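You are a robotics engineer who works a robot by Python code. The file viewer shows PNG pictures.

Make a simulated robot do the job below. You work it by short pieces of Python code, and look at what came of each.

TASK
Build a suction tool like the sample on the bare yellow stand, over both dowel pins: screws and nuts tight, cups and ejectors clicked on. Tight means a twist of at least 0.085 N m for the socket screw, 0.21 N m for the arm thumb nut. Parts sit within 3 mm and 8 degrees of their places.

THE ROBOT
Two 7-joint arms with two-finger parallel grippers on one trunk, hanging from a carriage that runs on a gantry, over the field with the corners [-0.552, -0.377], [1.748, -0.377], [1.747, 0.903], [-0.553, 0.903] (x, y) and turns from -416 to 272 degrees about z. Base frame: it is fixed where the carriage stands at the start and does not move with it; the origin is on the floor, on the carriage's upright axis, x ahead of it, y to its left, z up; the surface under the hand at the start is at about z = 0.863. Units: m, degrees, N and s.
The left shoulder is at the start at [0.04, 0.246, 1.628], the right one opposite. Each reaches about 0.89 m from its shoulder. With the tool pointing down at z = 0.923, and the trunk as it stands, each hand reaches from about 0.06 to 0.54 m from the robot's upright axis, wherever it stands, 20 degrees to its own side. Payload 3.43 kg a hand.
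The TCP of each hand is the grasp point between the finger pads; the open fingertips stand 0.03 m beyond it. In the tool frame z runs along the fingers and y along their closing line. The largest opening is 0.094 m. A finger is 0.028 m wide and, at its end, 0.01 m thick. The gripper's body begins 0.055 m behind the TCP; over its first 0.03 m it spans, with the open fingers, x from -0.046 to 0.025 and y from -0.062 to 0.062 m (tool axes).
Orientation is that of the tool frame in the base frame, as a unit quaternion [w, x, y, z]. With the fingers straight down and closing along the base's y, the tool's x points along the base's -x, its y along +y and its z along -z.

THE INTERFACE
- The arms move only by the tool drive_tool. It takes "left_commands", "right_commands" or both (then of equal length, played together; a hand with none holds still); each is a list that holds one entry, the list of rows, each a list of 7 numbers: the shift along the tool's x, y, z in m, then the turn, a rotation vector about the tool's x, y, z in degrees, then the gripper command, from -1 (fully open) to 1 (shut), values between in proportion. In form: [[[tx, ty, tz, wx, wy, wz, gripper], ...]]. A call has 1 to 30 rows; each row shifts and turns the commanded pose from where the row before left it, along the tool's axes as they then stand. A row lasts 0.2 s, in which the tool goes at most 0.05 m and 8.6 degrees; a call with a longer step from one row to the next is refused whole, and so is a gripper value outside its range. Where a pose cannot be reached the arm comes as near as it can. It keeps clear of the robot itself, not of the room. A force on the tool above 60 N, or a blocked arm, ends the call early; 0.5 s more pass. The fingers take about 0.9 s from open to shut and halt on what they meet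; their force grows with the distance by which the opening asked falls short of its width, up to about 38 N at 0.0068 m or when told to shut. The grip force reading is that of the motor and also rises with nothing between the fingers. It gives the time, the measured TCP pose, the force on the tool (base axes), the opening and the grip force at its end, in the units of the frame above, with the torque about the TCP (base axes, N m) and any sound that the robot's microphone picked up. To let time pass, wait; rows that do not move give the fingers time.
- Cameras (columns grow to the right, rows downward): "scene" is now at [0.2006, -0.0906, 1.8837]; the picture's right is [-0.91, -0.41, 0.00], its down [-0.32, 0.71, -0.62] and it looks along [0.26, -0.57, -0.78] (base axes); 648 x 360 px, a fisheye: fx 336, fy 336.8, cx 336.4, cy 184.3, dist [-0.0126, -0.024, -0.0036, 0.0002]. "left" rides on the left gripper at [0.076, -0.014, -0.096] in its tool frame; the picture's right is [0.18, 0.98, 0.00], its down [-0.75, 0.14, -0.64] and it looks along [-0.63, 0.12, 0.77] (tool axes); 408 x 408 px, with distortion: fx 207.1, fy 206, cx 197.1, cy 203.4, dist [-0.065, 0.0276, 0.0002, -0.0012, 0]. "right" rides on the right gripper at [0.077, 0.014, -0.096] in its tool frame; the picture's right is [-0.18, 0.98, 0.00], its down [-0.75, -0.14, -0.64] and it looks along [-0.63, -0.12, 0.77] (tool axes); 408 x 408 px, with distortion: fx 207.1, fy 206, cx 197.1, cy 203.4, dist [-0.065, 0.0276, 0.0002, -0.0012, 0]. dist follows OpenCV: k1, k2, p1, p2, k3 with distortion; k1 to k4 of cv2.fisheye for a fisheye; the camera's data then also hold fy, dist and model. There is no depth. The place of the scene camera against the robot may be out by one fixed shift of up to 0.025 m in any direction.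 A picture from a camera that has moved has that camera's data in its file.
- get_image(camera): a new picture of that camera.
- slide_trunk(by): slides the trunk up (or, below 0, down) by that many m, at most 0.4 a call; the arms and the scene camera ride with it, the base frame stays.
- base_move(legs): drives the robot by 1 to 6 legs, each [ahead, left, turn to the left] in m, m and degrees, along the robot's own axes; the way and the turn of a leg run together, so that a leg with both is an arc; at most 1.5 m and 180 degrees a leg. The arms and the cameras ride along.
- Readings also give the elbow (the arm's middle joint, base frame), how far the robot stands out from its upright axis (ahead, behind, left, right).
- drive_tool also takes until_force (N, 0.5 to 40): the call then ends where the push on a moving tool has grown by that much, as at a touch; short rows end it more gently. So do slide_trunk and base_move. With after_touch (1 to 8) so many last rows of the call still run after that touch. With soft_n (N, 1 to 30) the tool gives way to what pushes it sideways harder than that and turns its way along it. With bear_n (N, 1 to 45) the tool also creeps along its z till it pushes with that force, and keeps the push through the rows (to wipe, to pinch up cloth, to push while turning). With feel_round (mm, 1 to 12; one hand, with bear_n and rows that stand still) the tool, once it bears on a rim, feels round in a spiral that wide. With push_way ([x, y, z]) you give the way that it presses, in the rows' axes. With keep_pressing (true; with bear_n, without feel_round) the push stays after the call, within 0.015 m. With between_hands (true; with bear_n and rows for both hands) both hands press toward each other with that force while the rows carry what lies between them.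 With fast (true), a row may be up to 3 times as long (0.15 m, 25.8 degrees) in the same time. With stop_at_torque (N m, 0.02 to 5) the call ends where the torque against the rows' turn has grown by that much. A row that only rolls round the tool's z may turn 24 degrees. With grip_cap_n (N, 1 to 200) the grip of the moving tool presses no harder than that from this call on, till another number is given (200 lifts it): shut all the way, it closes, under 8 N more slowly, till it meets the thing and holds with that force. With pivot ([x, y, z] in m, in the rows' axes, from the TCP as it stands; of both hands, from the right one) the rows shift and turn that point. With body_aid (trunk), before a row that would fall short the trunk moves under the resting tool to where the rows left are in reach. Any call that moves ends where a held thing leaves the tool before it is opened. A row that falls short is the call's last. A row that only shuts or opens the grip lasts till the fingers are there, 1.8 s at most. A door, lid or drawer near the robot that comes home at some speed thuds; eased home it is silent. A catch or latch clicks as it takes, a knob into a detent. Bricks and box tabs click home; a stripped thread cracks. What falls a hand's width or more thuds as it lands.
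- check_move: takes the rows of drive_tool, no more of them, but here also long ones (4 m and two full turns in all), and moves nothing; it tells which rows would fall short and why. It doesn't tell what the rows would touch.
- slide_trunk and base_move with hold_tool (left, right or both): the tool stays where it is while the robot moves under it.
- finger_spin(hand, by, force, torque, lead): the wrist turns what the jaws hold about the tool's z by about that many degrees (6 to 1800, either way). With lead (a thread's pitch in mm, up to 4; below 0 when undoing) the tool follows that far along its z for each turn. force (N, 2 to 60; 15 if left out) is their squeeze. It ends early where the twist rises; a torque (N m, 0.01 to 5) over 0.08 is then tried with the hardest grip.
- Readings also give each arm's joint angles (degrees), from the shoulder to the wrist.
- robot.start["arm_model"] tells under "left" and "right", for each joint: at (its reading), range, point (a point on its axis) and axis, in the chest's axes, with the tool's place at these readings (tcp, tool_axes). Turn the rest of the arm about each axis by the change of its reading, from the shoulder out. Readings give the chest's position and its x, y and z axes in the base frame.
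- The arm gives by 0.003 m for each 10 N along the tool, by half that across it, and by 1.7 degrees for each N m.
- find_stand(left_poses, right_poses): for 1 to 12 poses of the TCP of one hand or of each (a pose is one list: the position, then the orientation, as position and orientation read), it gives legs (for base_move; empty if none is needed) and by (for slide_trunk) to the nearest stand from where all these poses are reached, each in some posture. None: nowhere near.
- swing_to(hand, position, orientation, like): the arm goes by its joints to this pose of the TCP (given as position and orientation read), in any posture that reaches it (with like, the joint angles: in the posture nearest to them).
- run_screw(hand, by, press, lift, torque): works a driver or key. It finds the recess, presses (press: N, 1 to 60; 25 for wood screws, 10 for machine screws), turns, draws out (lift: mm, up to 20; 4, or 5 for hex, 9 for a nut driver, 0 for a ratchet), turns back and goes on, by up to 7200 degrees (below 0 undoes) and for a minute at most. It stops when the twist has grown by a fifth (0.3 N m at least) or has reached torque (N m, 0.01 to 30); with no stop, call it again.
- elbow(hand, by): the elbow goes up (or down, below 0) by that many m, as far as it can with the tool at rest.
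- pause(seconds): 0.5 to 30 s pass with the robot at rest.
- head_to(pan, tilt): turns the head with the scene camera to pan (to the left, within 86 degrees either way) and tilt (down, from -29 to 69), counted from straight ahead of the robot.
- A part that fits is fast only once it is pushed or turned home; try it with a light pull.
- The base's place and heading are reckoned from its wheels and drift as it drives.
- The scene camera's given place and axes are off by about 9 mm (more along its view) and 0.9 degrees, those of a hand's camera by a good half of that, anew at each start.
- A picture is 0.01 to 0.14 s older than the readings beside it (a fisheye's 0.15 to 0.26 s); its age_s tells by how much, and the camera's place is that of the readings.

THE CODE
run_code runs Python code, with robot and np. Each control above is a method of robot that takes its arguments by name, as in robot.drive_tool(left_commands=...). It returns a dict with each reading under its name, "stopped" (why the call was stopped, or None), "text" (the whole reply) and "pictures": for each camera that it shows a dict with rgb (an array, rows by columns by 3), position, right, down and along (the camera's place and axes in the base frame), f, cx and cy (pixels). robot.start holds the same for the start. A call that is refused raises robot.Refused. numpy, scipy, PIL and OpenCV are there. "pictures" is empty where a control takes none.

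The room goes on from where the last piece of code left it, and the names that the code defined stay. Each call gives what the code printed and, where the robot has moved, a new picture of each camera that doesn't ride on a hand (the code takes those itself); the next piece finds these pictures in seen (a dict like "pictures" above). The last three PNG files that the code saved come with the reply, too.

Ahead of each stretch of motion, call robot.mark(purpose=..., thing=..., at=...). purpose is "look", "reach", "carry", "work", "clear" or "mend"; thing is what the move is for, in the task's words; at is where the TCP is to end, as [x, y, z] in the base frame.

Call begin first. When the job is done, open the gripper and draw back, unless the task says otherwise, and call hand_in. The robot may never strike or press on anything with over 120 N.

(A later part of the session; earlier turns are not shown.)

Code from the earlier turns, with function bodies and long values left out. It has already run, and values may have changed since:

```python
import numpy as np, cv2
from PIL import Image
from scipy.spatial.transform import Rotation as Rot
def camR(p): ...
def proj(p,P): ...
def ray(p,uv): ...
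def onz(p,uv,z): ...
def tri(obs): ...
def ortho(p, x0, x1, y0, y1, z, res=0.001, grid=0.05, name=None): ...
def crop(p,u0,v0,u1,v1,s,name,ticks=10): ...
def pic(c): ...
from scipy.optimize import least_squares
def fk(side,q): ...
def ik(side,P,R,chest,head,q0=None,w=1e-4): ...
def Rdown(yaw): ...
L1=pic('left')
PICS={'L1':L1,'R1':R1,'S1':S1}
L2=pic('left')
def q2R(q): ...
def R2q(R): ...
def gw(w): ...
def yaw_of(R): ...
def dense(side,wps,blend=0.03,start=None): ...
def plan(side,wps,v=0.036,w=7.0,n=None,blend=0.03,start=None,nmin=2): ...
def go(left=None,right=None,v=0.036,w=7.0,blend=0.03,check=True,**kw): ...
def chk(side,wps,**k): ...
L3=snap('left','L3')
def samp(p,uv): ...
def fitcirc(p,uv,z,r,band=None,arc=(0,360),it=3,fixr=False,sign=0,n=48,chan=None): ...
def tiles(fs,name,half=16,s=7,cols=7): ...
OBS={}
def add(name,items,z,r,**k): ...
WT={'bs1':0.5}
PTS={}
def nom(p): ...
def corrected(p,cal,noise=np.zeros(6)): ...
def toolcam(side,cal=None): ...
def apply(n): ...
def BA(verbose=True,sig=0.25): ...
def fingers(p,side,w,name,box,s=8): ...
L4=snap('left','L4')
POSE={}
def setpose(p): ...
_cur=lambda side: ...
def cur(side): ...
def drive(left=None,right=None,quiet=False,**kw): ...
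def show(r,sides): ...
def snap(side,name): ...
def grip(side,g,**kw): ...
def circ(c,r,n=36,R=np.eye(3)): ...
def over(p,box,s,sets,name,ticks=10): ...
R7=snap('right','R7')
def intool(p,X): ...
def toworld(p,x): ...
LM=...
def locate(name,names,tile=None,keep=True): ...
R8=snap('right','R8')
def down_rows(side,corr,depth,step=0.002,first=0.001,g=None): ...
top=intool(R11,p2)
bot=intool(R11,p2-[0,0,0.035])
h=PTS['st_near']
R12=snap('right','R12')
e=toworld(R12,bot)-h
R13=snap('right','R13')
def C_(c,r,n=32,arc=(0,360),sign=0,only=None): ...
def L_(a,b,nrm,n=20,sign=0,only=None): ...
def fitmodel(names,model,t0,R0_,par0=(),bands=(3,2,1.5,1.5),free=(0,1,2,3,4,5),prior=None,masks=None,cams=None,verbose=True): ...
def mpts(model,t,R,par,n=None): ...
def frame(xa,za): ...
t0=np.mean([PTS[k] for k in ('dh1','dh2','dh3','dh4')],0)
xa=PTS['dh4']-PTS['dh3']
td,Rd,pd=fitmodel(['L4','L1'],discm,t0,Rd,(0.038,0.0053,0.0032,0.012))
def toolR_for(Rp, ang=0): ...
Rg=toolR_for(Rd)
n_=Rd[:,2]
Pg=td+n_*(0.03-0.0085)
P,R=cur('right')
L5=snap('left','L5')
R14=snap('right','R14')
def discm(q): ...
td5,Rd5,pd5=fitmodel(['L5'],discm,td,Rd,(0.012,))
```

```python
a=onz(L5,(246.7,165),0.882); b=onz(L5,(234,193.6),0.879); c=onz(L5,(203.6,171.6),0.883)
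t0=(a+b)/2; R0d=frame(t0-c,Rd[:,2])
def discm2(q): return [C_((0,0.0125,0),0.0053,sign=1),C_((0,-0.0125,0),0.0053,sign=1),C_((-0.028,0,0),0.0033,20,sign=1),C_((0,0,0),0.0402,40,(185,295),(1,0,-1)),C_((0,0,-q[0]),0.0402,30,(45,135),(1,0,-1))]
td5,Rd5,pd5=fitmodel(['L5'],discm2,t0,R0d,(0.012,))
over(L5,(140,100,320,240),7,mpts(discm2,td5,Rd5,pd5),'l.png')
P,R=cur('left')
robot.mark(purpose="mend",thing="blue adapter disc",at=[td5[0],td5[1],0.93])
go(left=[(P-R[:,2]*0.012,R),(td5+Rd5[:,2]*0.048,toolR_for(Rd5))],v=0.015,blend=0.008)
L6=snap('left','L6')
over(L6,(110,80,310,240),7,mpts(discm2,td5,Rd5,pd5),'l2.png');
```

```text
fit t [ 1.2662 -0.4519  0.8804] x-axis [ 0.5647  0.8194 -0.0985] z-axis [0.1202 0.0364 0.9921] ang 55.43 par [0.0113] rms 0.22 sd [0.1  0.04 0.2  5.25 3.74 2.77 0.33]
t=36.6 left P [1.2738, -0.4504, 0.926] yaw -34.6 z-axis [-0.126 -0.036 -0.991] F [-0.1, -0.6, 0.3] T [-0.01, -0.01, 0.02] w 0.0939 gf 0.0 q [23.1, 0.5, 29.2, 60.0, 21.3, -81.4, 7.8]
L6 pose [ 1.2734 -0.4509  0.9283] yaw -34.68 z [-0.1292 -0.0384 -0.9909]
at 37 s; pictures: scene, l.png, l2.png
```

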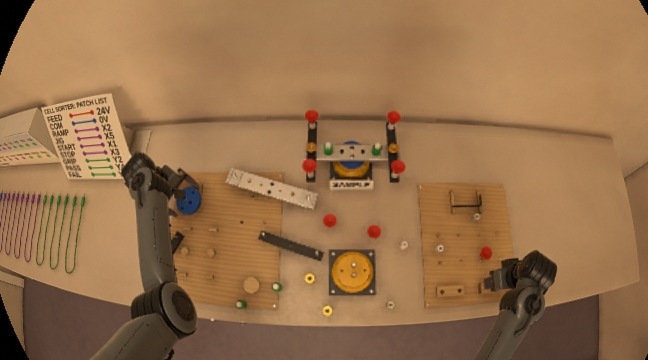

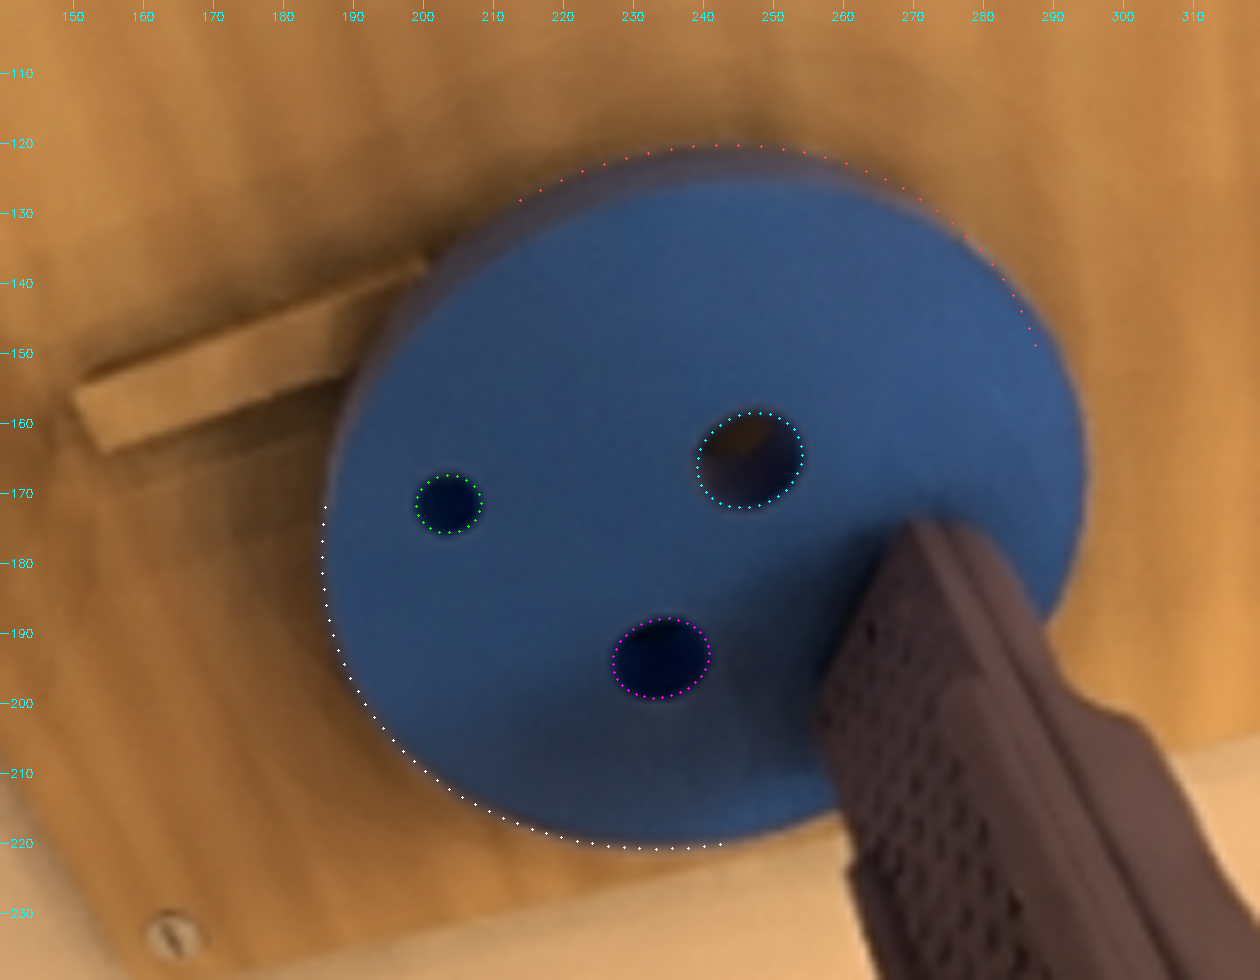

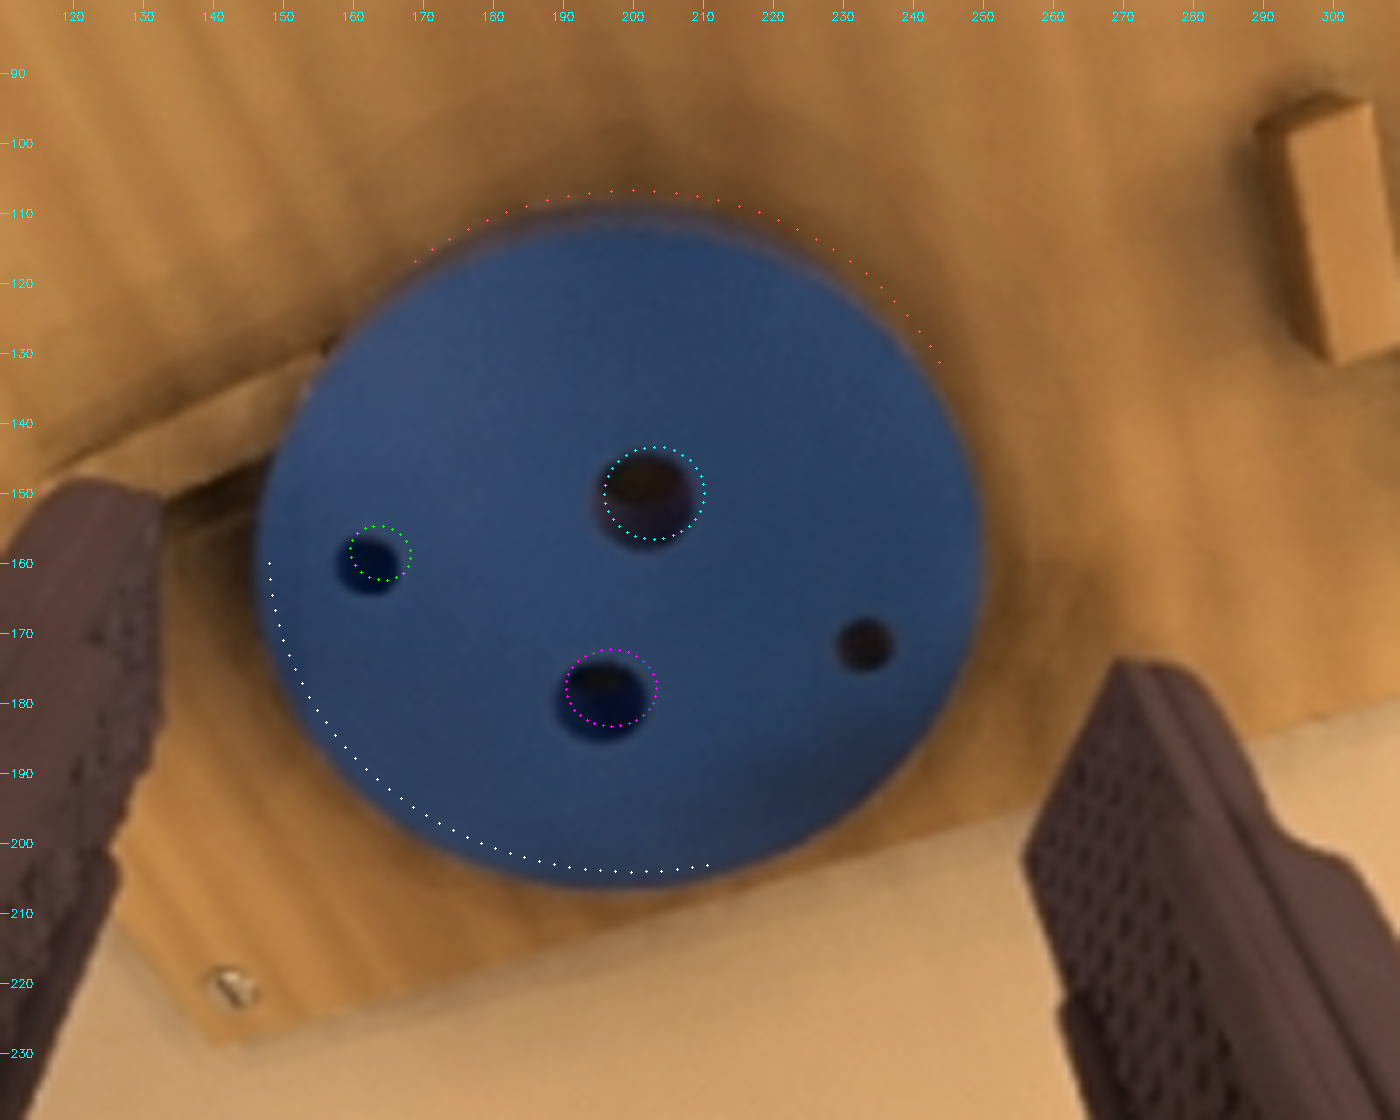

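```python
OBS['bs2'].update(L5=np.array((164.3,233.3)),L6=np.array((142.6,220.6)))
OBS['rail_c']={'L5':np.array((200.3,138.3)),'L6':np.array((155.8,130.2))}; WT['rail_c']=0.4
OBS['blk_c']={'L4':np.array((309.2,135.8)),'L6':np.array((300.3,131.5))}; WT['blk_c']=0.4
BA(verbose=['bs2','rail_c','blk_c']); setpose(L6)
td6,Rd6,pd6=fitmodel(['L6'],discm,td5,Rd5,(0.011,))
print('in tool',intool(L6,td6),L6['TR'].T@Rd6[:,2],L6['TR'].T@Rd6[:,0])
for z in (0.871,0.875): print([onz(L5,u,z) for u in ((150.5,156),(154.5,164),(200.3,138.3))])
Rg=toolR_for(Rd6); n_=Rd6[:,2]; Pg=td6+n_*(0.03-0.0085)
print(np.array([Pg+Rg@[a,b,0.03] for a in (-.014,.014) for b in (-.057,-.04,.04,.057)]))
over(L6,(110,80,310,240),7,mpts(discm,td6,Rd6,pd6),'l2.png');
```

```text
left [-1.3 -4.  -1.1] [0.09 0.12 0.2 ] +- [0.5 0.6 0.9] [0.17 0.14 0.1 ]
right [ 2.1  0.3 -1.7] [-0.39  0.03  0.03] +- [0.4 0.4 0.7] [0.14 0.12 0.08]
scene [-0.  0.  0.] [-0. -0. -0.] +- [20. 20. 20.] [0.69 0.69 0.69]
bs2 [ 1.3058 -0.5346  0.8674] [1.9 1.6 2.7] {'L1': 0.55, 'L4': 0.49, 'L5': 0.05, 'L6': 0.26}
rail_c [ 1.2288 -0.4699  0.8794] [1.  1.  3.8] {'L5': 0.33, 'L6': 0.35}
blk_c [ 1.2693 -0.3751  0.8774] [2.7 2.1 5.8] {'L4': 0.11, 'L6': 0.08}
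{'R2': [0.6, 0.2, 0.3], 'R3': [-0.4, 0.1, -0.1], 'R4': [-0.1, 0.6, 0.5], 'R5': [0.4, -0.2, 0.2], 'R6': [0.3, -0.3, -0.1], 'R7': [-0.3, 0.3, -0.2], 'R8': [0.2, 0.1, 0.2], 'R9': [0.9, -0.5, -0.3]}
fit t [ 1.266  -0.4521  0.8813] x-axis [ 0.5649  0.8159 -0.1231] z-axis [0.0941 0.0845 0.992 ] ang 55.30 par [0.0111] rms 0.25 sd [0.1  0.08 0.27 4.04 3.92 2.42 0.54]
in tool [ 0.0004 -0.0008  0.0471] [ 0.0558  0.018  -0.9983] [-0.002   0.9998  0.0179]
[array([ 1.2306, -0.5113,  0.871 ]), array([ 1.2375, -0.5112,  0.871 ]), array([ 1.2303, -0.4709,  0.871 ])]
[array([ 1.2297, -0.5097,  0.875 ]), array([ 1.2364, -0.5096,  0.875 ]), array([ 1.2295, -0.4704,  0.875 ])]
[[ 1.2445 -0.5074  0.8795]
 [ 1.2541 -0.4935  0.8774]
 [ 1.2992 -0.4282  0.8675]
 [ 1.3089 -0.4144  0.8654]
 [ 1.2215 -0.4914  0.8803]
 [ 1.2311 -0.4775  0.8782]
 [ 1.2763 -0.4122  0.8683]
 [ 1.2859 -0.3983  0.8663]]
at 37 s; pictures: l2.png
```

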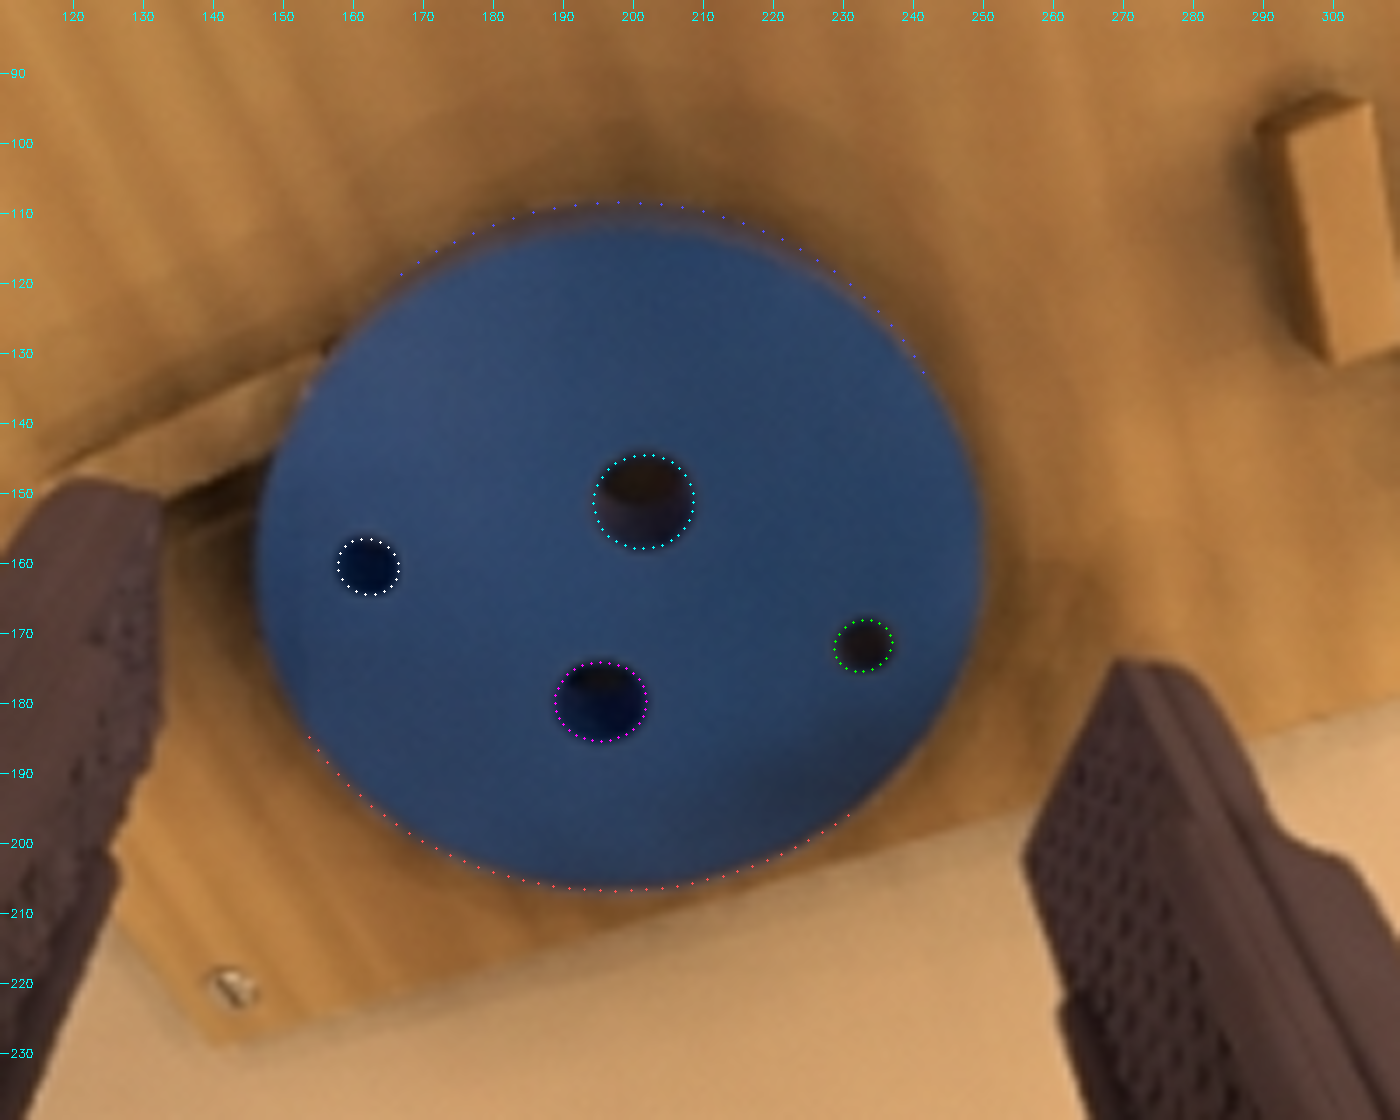

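```python
OBS['bs2'].pop('L1')
robot.mark(purpose="reach",thing="blue adapter disc",at=list(map(float,Pg)))
go(left=[(Pg+n_*0.016,Rg),(Pg,Rg)],v=0.006,until_force=4,blend=0.005)
L7=snap('left','L7')
td7,Rd7,pd7=fitmodel(['L7'],discm,td6,Rd6,(0.011,))
print('in tool',intool(L7,td7),L7['TR'].T@Rd7[:,2],L7['TR'].T@Rd7[:,0])
over(L7,(110,100,310,250),7,mpts(discm,td7,Rd7,pd7),'l2.png');
```

```text
t=38.5 left P [1.268, -0.4502, 0.9038] yaw -34.9 z-axis [-0.09  -0.08  -0.993] F [-0.5, 0.3, -0.6] T [0.07, -0.03, 0.04] w 0.0939 gf 0.0 q [22.5, -0.9, 30.8, 57.8, 19.9, -74.4, 7.9]
  stopped: stopped in row 6 (left hand): the force on the tool changed by as much as was asked; the commanded pose now lies on the row's line, as far along as the tool got | ["stopped in row 6 (left hand): the force on the tool changed by as much as was asked; the commanded pose now lies on the row's line, as far along as the tool got"]
L7 pose [ 1.2684 -0.4507  0.9033] yaw -34.83 z [-0.09   -0.0805 -0.9927]
fit t [ 1.2665 -0.4519  0.8806] x-axis [ 0.5635  0.8176 -0.1181] z-axis [0.0939 0.0786 0.9925] ang 55.42 par [0.0112] rms 0.20 sd [0.11 0.08 0.21 3.12 2.93 2.5  0.32]
in tool [0.0002 0.0006 0.0229] [-0.0042  0.0008 -1.    ] [0.0043 1.     0.0008]
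at 38 s; pictures: scene, l2.png
```

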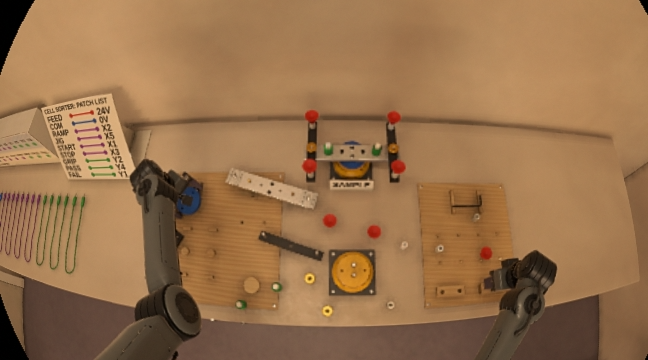

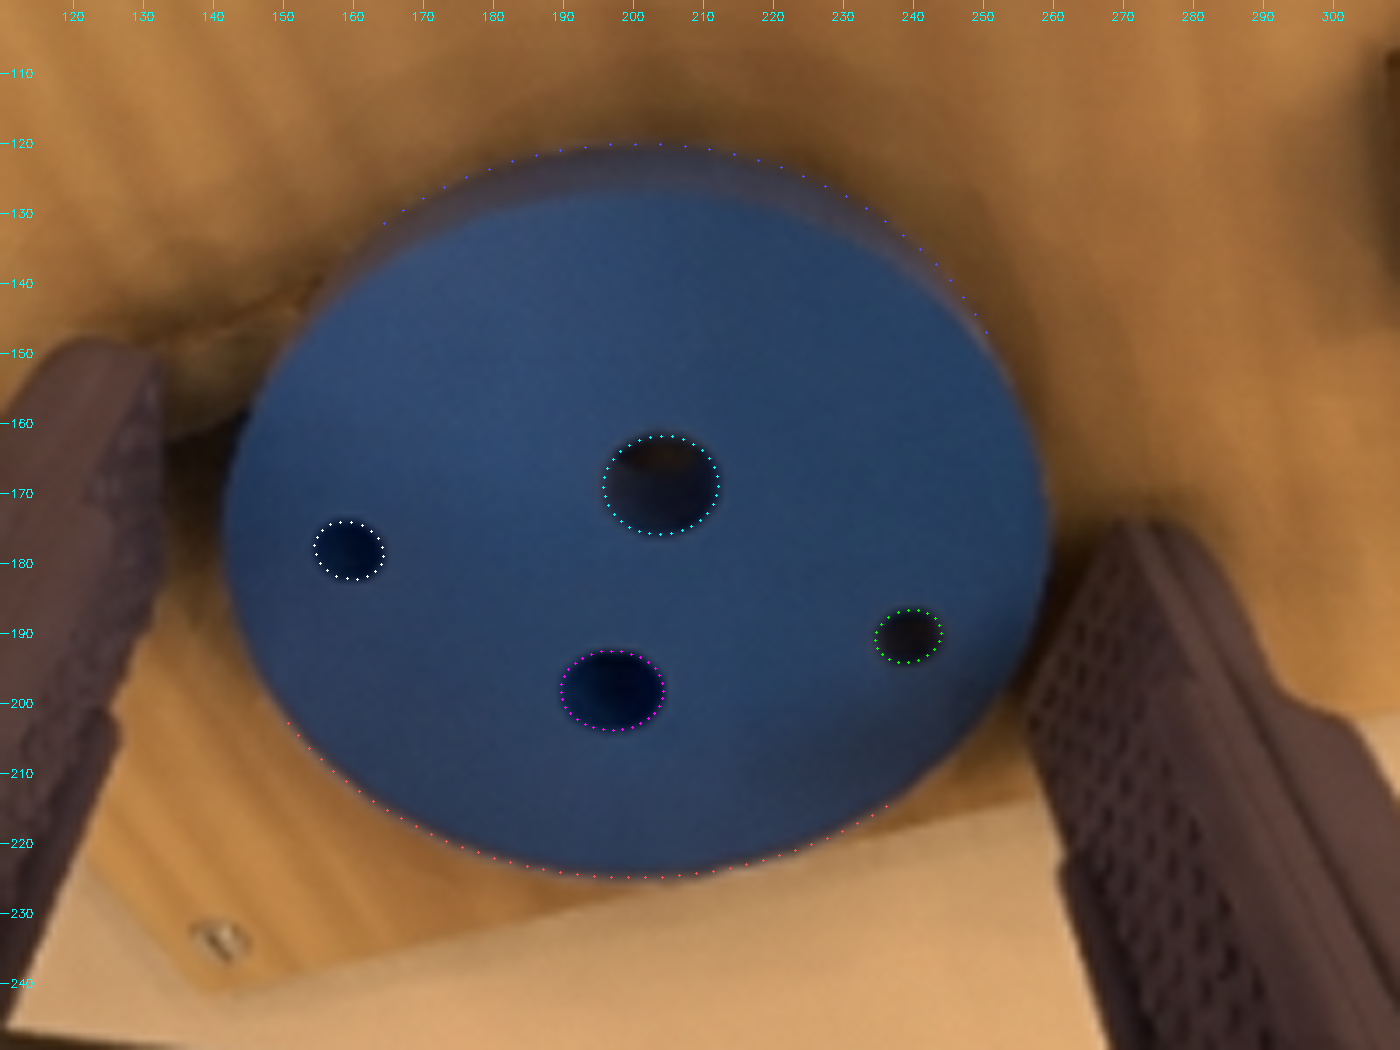

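```python
grip('left',1.0)
P,R=cur('left')
robot.mark(purpose="carry",thing="blue adapter disc",at=[0.798,-0.268,0.97])
go(left=[(P-R[:,2]*0.03,R),((1.22,-0.435,0.975),Rdown(-42)),((0.875,-0.305,0.98),Rdown(-88))],blend=0.03)
L8=snap('left','L8')
def held(name,model,tl,Rl,par=(),**k):
    p=PICS[name]; t,R,q=fitmodel([name],model,toworld(p,tl),p['TR']@Rl,par,verbose=False,**k)
    tl,Rl=intool(p,t),p['TR'].T@R
    print(name,'in tool',np.round(tl*1000,2),'z',Rl[:,2],'x',Rl[:,0],'par',q,'| world',t,'z',R[:,2],'ang %.2f'%np.degrees(np.arctan2(R[1,0],R[0,0])))
    return tl,Rl,q
dl,dR=intool(L7,td7),L7['TR'].T@Rd7
dl,dR,dq=held('L8',discm,dl,dR,(0.011,))
over(L8,(0,0,408,300),3.6,mpts(discm,toworld(L8,dl),L8['TR']@dR,dq)+[circ(PTS[k],LM[k][0],16) for k in ('st_sR','st_sL','st_b1','st_b2')],'l.png',20);
```

```text
t=39.6 left P [1.268, -0.4502, 0.9038] yaw -34.8 z-axis [-0.095 -0.081 -0.992] F [0.5, -0.9, -1.0] T [0.0, 0.03, -0.04] w 0.0794 gf 37.3 q [22.5, -1.0, 30.9, 57.9, 19.9, -74.4, 7.9]
t=42.8 left P [0.8748, -0.3048, 0.9776] yaw -88.1 z-axis [ 0.003 -0.008 -1.   ] F [-0.7, 0.6, -0.1] T [-0.01, -0.04, 0.01] w 0.0794 gf 37.9 q [3.3, -0.1, -42.6, 91.7, 25.1, -94.4, 20.3]
L8 pose [ 0.875  -0.305   0.9774] yaw -88.15 z [ 0.0018 -0.0062 -1.    ]
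L8 in tool [-0.17  0.18 23.13] z [-0.0054 -0.0043 -1.    ] x [ 0.0053  1.     -0.0044] par [0.0117] | world [ 0.8753 -0.3053  0.9543] z [-0.0059  0.0006  1.    ] ang 2.16
at 43 s; pictures: scene, l.png
```

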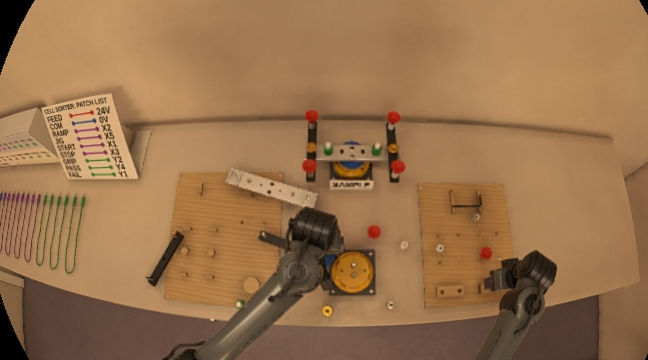

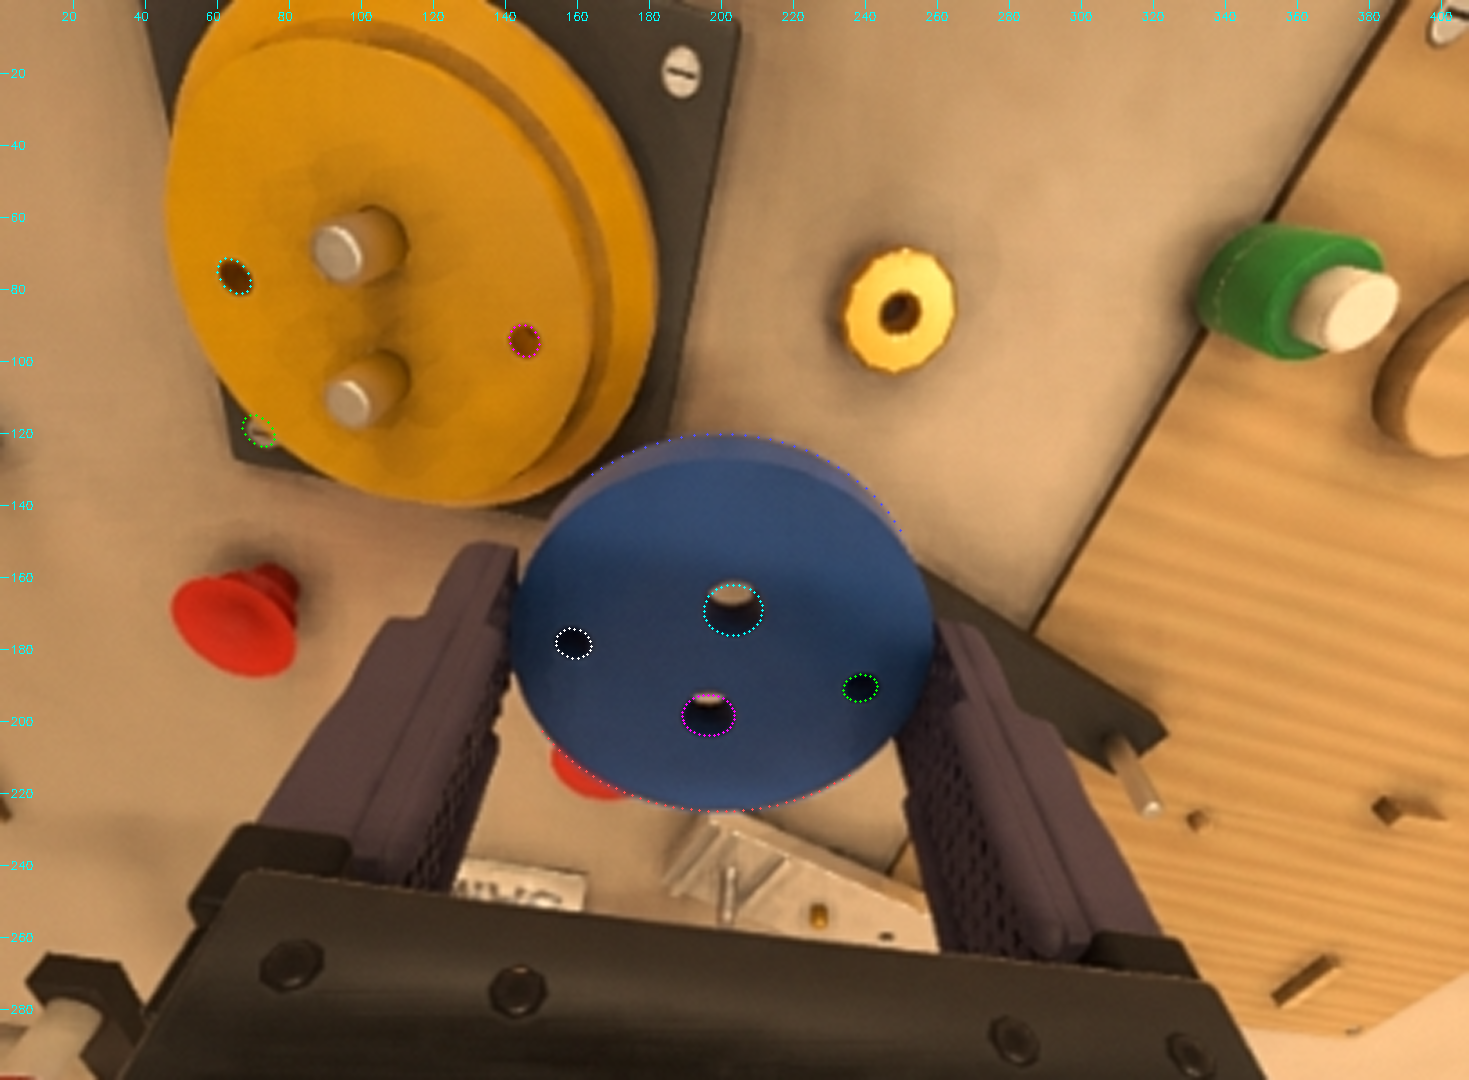

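```python
fs=[]
fs+=add('st_sR',[('L8',(65,76.5))],0.9066,0.003,sign=1)
fs+=add('st_sL',[('L8',(145.6,94.3))],0.9066,0.003,sign=1)
fs+=add('st_b4',[('L8',(189,19.5)),('R3',(396.5,147.5))],0.8652,0.0042,sign=-1)
uv=proj(R7,(0.8478,-0.219,0.8652))[0]; print(uv)
fs+=add('st_b4',[('R7',uv),('R8',proj(R8,(0.8478,-0.219,0.8652))[0])],0.8652,0.0042,sign=-1)
fs+=add('st_b3',[(n,proj(PICS[n],onz(R7,OBS['st_b3']['R7'],0.8652))[0]) for n in ('R8','R12')],0.8652,0.0042,sign=-1)
fs+=add('nut1',[('L8',(249.7,86.6)),('R3',(403.5,185.5))],0.872,0.004,sign=1)
fs+=add('ptopN',[('L8',(93.7,70))],0.9266,0.0045,chan=(0,-.3,-1))
fs+=add('ptopF',[('L8',(96.5,111))],0.9266,0.0045,chan=(0,-.3,-1))
fs+=add('ej1',[('L8',(377.8,85.6))],0.91,0.006,sign=-1,arc=(-120,120))
tiles(fs,'t.png')
for n,f in fs: print(n,f['c'],round(f['rms'],2))
```

```text
[224.5379  42.8726]
st_sR L8 6.1 [ 0.7701 -0.2677  0.9066] 0.05
st_sL L8 6.2 [ 0.8263 -0.2677  0.9066] 0.06
st_b4 L8 7.9 [ 0.8476 -0.2182  0.8652] 0.07
st_b4 R3 7.9 [ 0.8465 -0.2183  0.8652] 0.22
st_b4 R7 7.8 [ 0.8473 -0.2182  0.8652] 0.09
st_b4 R8 7.7 [ 0.847  -0.2183  0.8652] 0.05
st_b3 R8 8.3 [ 0.8469 -0.3164  0.8652] 0.06
st_b3 R12 8.6 [ 0.8469 -0.3162  0.8652] 0.08
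nut1 L8 9.8 [ 0.9076 -0.2506  0.872 ] 0.13
nut1 R3 6.9 [ 0.9045 -0.2512  0.872 ] 0.08
ptopN L8 7.7 [ 0.7981 -0.2551  0.9266] 0.11
ptopF L8 8.4 [ 0.7978 -0.2804  0.9266] 0.21
ej1 L8 13.7 [ 0.9857 -0.2248  0.91  ] 0.19
at 43 s; pictures: t.png
```

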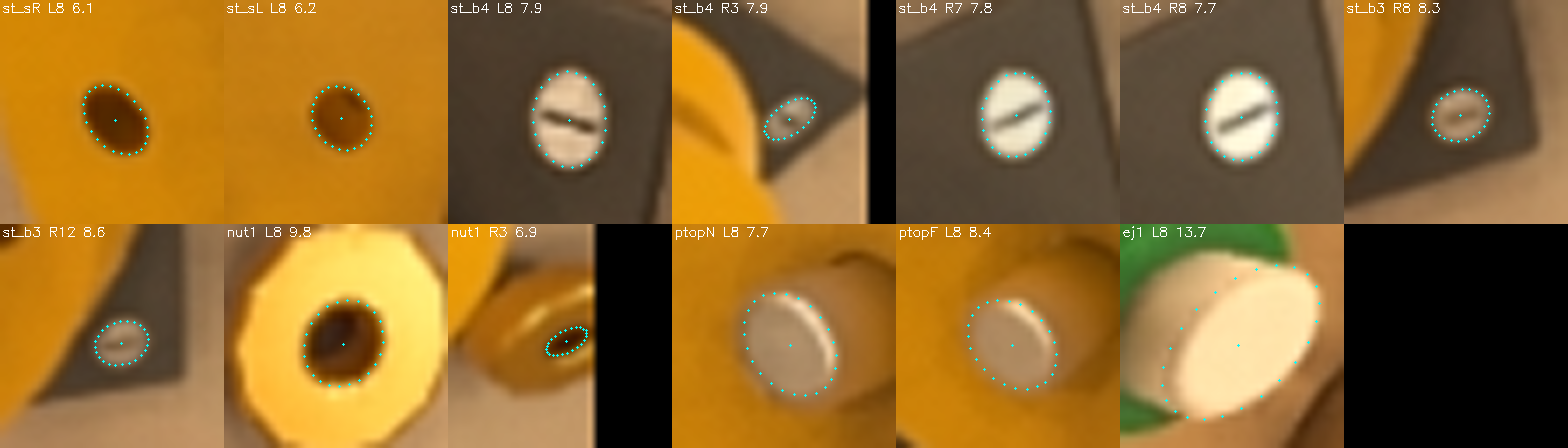

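```python
OBS['nut1'].pop('R3'); OBS['st_b4'].pop('R3'); OBS.pop('ej1')
BA(verbose=['st_far','st_near','st_sR','st_sL','st_b1','st_b2','st_b3','st_b4']); setpose(L8)
LM.update(st_b3=(0.0041,-1),st_b4=(0.004,-1),st_b1=(0.0041,-1),st_b2=(0.0041,-1))
def standframe():
    c=np.mean([PTS[k] for k in ('st_far','st_near','st_sR','st_sL')],0)
    d=(PTS['st_sL']-PTS['st_sR'])+(PTS['st_b4']-PTS['st_b2'])+(PTS['st_b3']-PTS['st_b1'])
    return c,np.degrees(np.arctan2(d[1],d[0]))
SC,SA=standframe(); print(SC,SA)
RS=Rot.from_euler('z',SA,degrees=True).as_matrix()
dl,dR,dq=held('L8',discm,dl,dR,(0.0117,))
def toolfor(t,R,tl,Rl):
    Rt=R@Rl.T; return np.array(t)-Rt@tl,Rt
Pt,Rt=toolfor(SC+[0,0,0.020+0.004+0.012],RS,dl,dR)
go(left=[(Pt+[0,0,0.012],Rt),(Pt,Rt)],v=0.025,blend=0.02)
L9=snap('left','L9'); locate('L9',['st_b2','st_b4'],'t.png')
dl,dR,dq=held('L9',discm,dl,dR,(0.0117,))
print('disc - stand',(toworld(L9,dl)-SC)*1000)
over(L9,(100,40,300,240),6,mpts(discm,toworld(L9,dl),L9['TR']@dR,dq)+[circ(SC+[0,s*0.0125,0.02],0.004) for s in (1,-1)]+[circ(SC,0.04,60)],'l.png',20);
```

```text
left [-0.9 -4.  -1. ] [0.06 0.26 0.26] +- [0.5 0.5 0.7] [0.17 0.14 0.09]
right [ 2.1  0.4 -1.7] [-0.43  0.04  0.03] +- [0.4 0.4 0.6] [0.14 0.11 0.08]
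scene [-0.  0. -0.] [ 0. -0. -0.] +- [20. 20. 20.] [0.69 0.69 0.69]
st_far [ 0.798  -0.28    0.9068] [0.3 0.5 0.8] {'R3': 0.08, 'R4': 0.06, 'R7': 0.1}
st_near [ 0.798  -0.255   0.9069] [0.3 0.4 0.8] {'R3': 0.03, 'R7': 0.07, 'R8': 0.07, 'R9': 0.04}
st_sR [ 0.7699 -0.2675  0.907 ] [0.3 0.4 0.7] {'R3': 0.17, 'R4': 0.08, 'R7': 0.02, 'R5': 0.1, 'R6': 0.07, 'R8': 0.01, 'R9': 0.11, 'R12': 0.04, 'L8': 0.09}
st_sL [ 0.8261 -0.2676  0.9067] [0.3 0.5 0.9] {'R3': 0.04, 'R7': 0.04, 'R8': 0.04, 'R9': 0.03, 'R12': 0.14, 'R13': 0.14, 'L8': 0.14}
st_b1 [ 0.7485 -0.316   0.8661] [0.4 0.5 0.8] {'R3': 0.22, 'R4': 0.12, 'R5': 0.09, 'R6': 0.04, 'R10': 0.2}
st_b2 [ 0.749  -0.2182  0.8657] [0.4 0.4 0.8] {'R3': 0.11, 'R7': 0.12, 'R8': 0.04, 'R9': 0.08, 'R12': 0.21, 'R13': 0.03}
st_b3 [ 0.8471 -0.3172  0.8638] [0.5 1.7 2.9] {'R7': 0.01, 'R8': 0.02, 'R12': 0.02}
st_b4 [ 0.8471 -0.2182  0.8652] [0.4 0.4 2.3] {'L8': 0.13, 'R7': 0.08, 'R8': 0.14}
{'R2': [0.5, 0.2, 0.3], 'R3': [-0.4, 0.1, -0.1], 'R4': [-0.1, 0.6, 0.4], 'R5': [0.3, -0.2, 0.2], 'R6': [0.3, -0.3, -0.1], 'R7': [-0.4, 0.2, -0.3], 'R8': [0.2, 0.1, 0.4], 'R9': [0.9, -0.5, -0.3]}
[ 0.798  -0.2675  0.9069] -0.31357584568551927
L8 in tool [-0.17  0.22 23.22] z [-0.0055 -0.0018 -1.    ] x [ 0.0047  1.     -0.0018] par [0.0117] | world [ 0.8751 -0.3053  0.9541] z [-0.0032  0.0007  1.    ] ang 2.11
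t=44.2 left P [0.7981, -0.2647, 0.9667] yaw -90.5 z-axis [ 0.004  0.001 -1.   ] F [-0.6, -0.8, -1.0] T [0.02, 0.02, -0.04] w 0.0794 gf 37.6 q [5.1, -5.0, -52.6, 84.7, 26.3, -92.2, 26.8]
L9 pose [ 0.798  -0.2666  0.9668] yaw -90.61 z [ 0.0038  0.0013 -1.    ]
L9 located [ 0.7977 -0.2664  0.9661] z [ 0.0035  0.0016 -1.    ] yaw -90.59 with ['st_b2', 'st_b4'] res 0.07 shift [-0.2  0.2 -0.7]
L9 in tool [-0.46  0.35 23.58] z [-0.0047  0.0024 -1.    ] x [0.0014 1.     0.0024] par [0.0127] | world [ 0.7981 -0.2668  0.9425] z [-0.0012 -0.0063  1.    ] ang -0.51
disc - stand [ 0.1083  0.6984 35.6249]
at 44 s; pictures: scene, t.png, l.png
```

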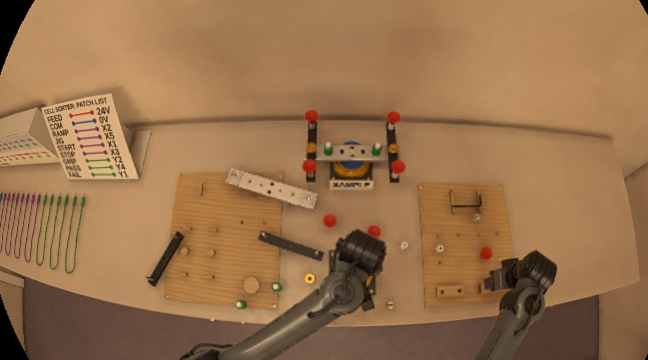

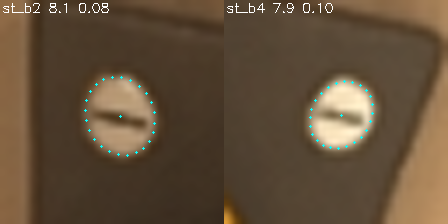

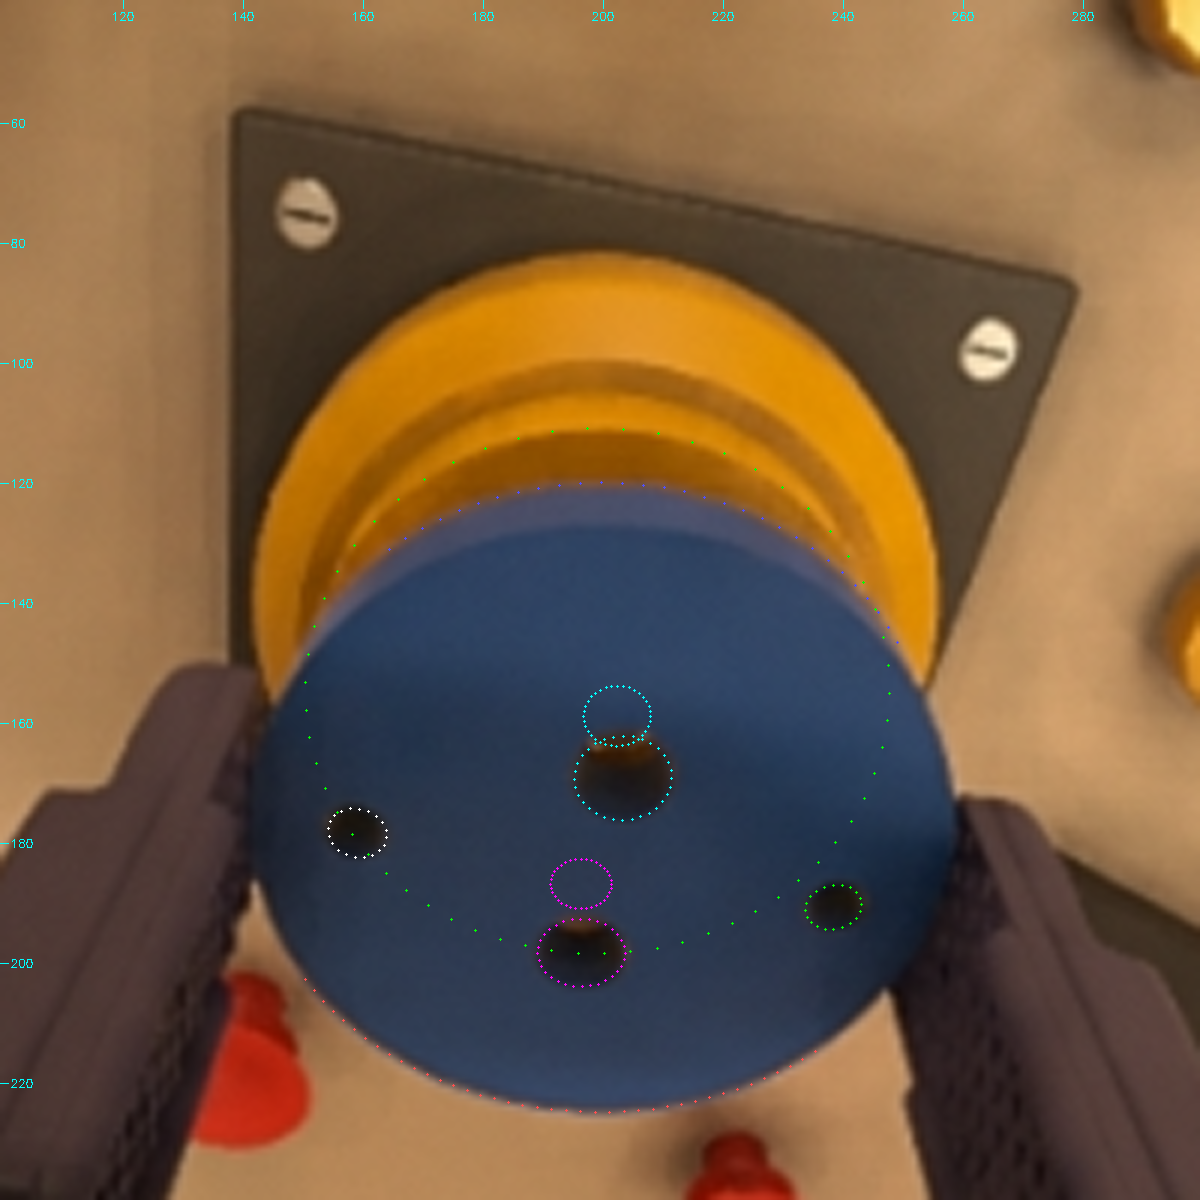

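```python
e=toworld(L9,dl)-SC
robot.mark(purpose="work",thing="blue adapter disc over the dowel pins",at=[0.798,-0.2675,0.942])
r=drive(left=down_rows('left',-e,0.028,step=0.0025,first=0.0015),until_force=10)
L10=snap('left','L10'); locate('L10',['st_b2','st_b4'])
dl2,dR2,dq=held('L10',discm,dl,dR,(0.0117,))
print('disc - stand',(toworld(L10,dl2)-SC)*1000)
over(L10,(100,60,300,240),6,[circ(SC+[0,s*0.0125,0.02],0.004) for s in (1,-1)]+[circ(SC,0.04,60)],'l.png',20);
```

```text
t=47.4 left P [0.7964, -0.2682, 0.9418] yaw -90.5 z-axis [ 0.001  0.004 -1.   ] F [0.4, -0.3, 0.3] T [0.05, 0.06, 0.0] w 0.0794 gf 38.2 q [4.3, -6.7, -50.4, 80.1, 25.1, -88.0, 25.9]
  stopped: stopped in row 12 (left hand): the force on the tool changed by as much as was asked; the commanded pose now lies on the row's line, as far along as the tool got | ["stopped in row 12 (left hand): the force on the tool changed by as much as was asked; the commanded pose now lies on the row's line, as far along as the tool got"]
L10 pose [ 0.7971 -0.2681  0.942 ] yaw -90.58 z [ 0.0023  0.0036 -1.    ]
L10 located [ 0.7971 -0.2686  0.9419] z [ 0.0022  0.0033 -1.    ] yaw -90.58 with ['st_b2', 'st_b4'] res 0.01 shift [-0.  -0.4 -0.1]
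L10 in tool [-0.27  0.39 23.59] z [-0.0026  0.0019 -1.    ] x [0.0034 1.     0.0019] par [0.013] | world [ 0.7975 -0.2688  0.9183] z [-0.0003 -0.0059  1.    ] ang -0.39
disc - stand [-0.4972 -1.2582 11.4579]
at 47 s; pictures: scene, l.png
```

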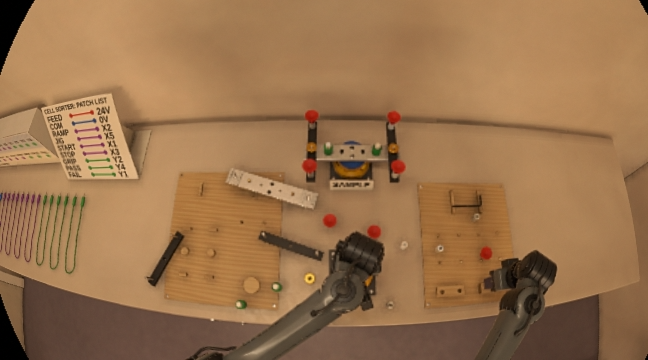

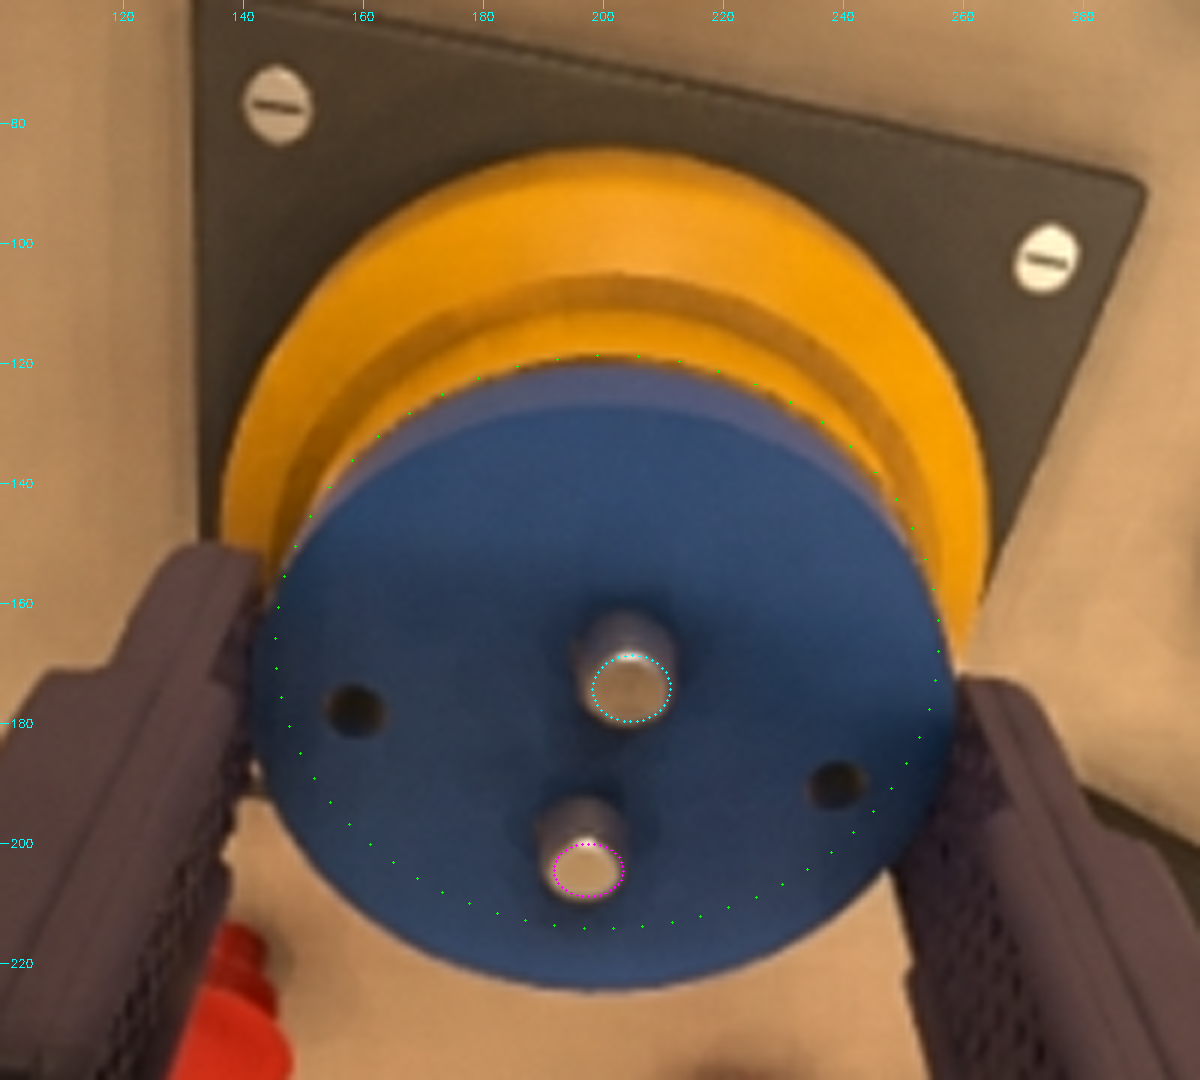

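```python
t0=np.mean([PTS[k] for k in ('bh1','bh2','bh3','bh4')],0); xa=PTS['bh4']-PTS['bh3']; Rb=frame(xa,np.cross(xa,PTS['bh1']-PTS['bh2']))
def inpart(p,uv,t,R,h=0):
    d=R.T@ray(p,uv); o=R.T@(p['position']-t); return o+d*(h-o[2])/d[2]
def beamh(q): return [C_((0,0.0125,0),q[0],sign=1),C_((0,-0.0125,0),q[0],sign=1),C_((0.028,0,0),q[1],20,sign=1),C_((-0.028,0,0),q[1],20,sign=1)]
tb,Rb,qb=fitmodel(['L1','L2','L3'],beamh,t0,Rb,(0.0055,0.0034))
def orthopart(p,t,R,x0,x1,y0,y1,h,res,name=None,grid=0.01):
    xs=np.arange(x0,x1,res); ys=np.arange(y1,y0,-res); X,Y=np.meshgrid(xs,ys)
    uv=proj(p,t+np.c_[X.ravel(),Y.ravel(),np.full(X.size,h)]@R.T).astype(np.float32).reshape(X.shape+(2,))
    im=np.ascontiguousarray(cv2.remap(p['rgb'],uv[...,0],uv[...,1],cv2.INTER_CUBIC))
    for gx in np.arange(np.ceil(x0/grid)*grid,x1,grid):
        c=int(round((gx-x0)/res)); cv2.putText(im,f'{gx*1000:.0f}',(c-10,12),0,0.36,(0,255,255),1)
        for gy in np.arange(np.ceil(y0/grid)*grid,y1,grid): cv2.circle(im,(c,int(round((y1-gy)/res))),1,(0,255,255),-1)
    for gy in np.arange(np.ceil(y0/grid)*grid,y1,grid): cv2.putText(im,f'{gy*1000:.0f}',(2,int(round((y1-gy)/res))+4),0,0.36,(0,255,255),1)
    if name: Image.fromarray(im).save(name)
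    return im
Image.fromarray(np.vstack([orthopart(PICS[n],tb,Rb,-0.15,0.15,-0.04,0.04,0,0.0002) for n in ('L1','L2','L3')])).save('b.png')
print('sample arm end',tri([(L2,(243.5,137)),(L3,(21,96.5))]),tri([(L2,(262,140)),(L3,(44,110.5))]))
print('studs',tri([(L2,(258,111)),(L3,(65,77.3))]),tri([(L2,(368,176)),(L3,(193,207))]))
```

```text
fit t [ 1.0204 -0.492   0.8787] x-axis [ 0.9611 -0.2635  0.0832] z-axis [-0.0883 -0.0077  0.9961] ang -15.33 par [0.0055 0.0034] rms 0.13 sd [0.06 0.07 0.14 8.41 6.28 2.88 0.04 0.05]
sample arm end (array([ 0.8956, -0.4907,  0.9277]), [array([-0. , -0.2]), array([-0. ,  0.2])]) (array([ 0.9192, -0.4882,  0.9334]), [array([-0. , -0.1]), array([-0. ,  0.1])])
studs (array([ 0.9141, -0.4634,  0.8933]), [array([0. , 0.1]), array([ 0. , -0.1])]) (array([ 1.1218, -0.5216,  0.913 ]), [array([0. , 0.2]), array([ 0. , -0.2])])
at 47 s; pictures: b.png
```

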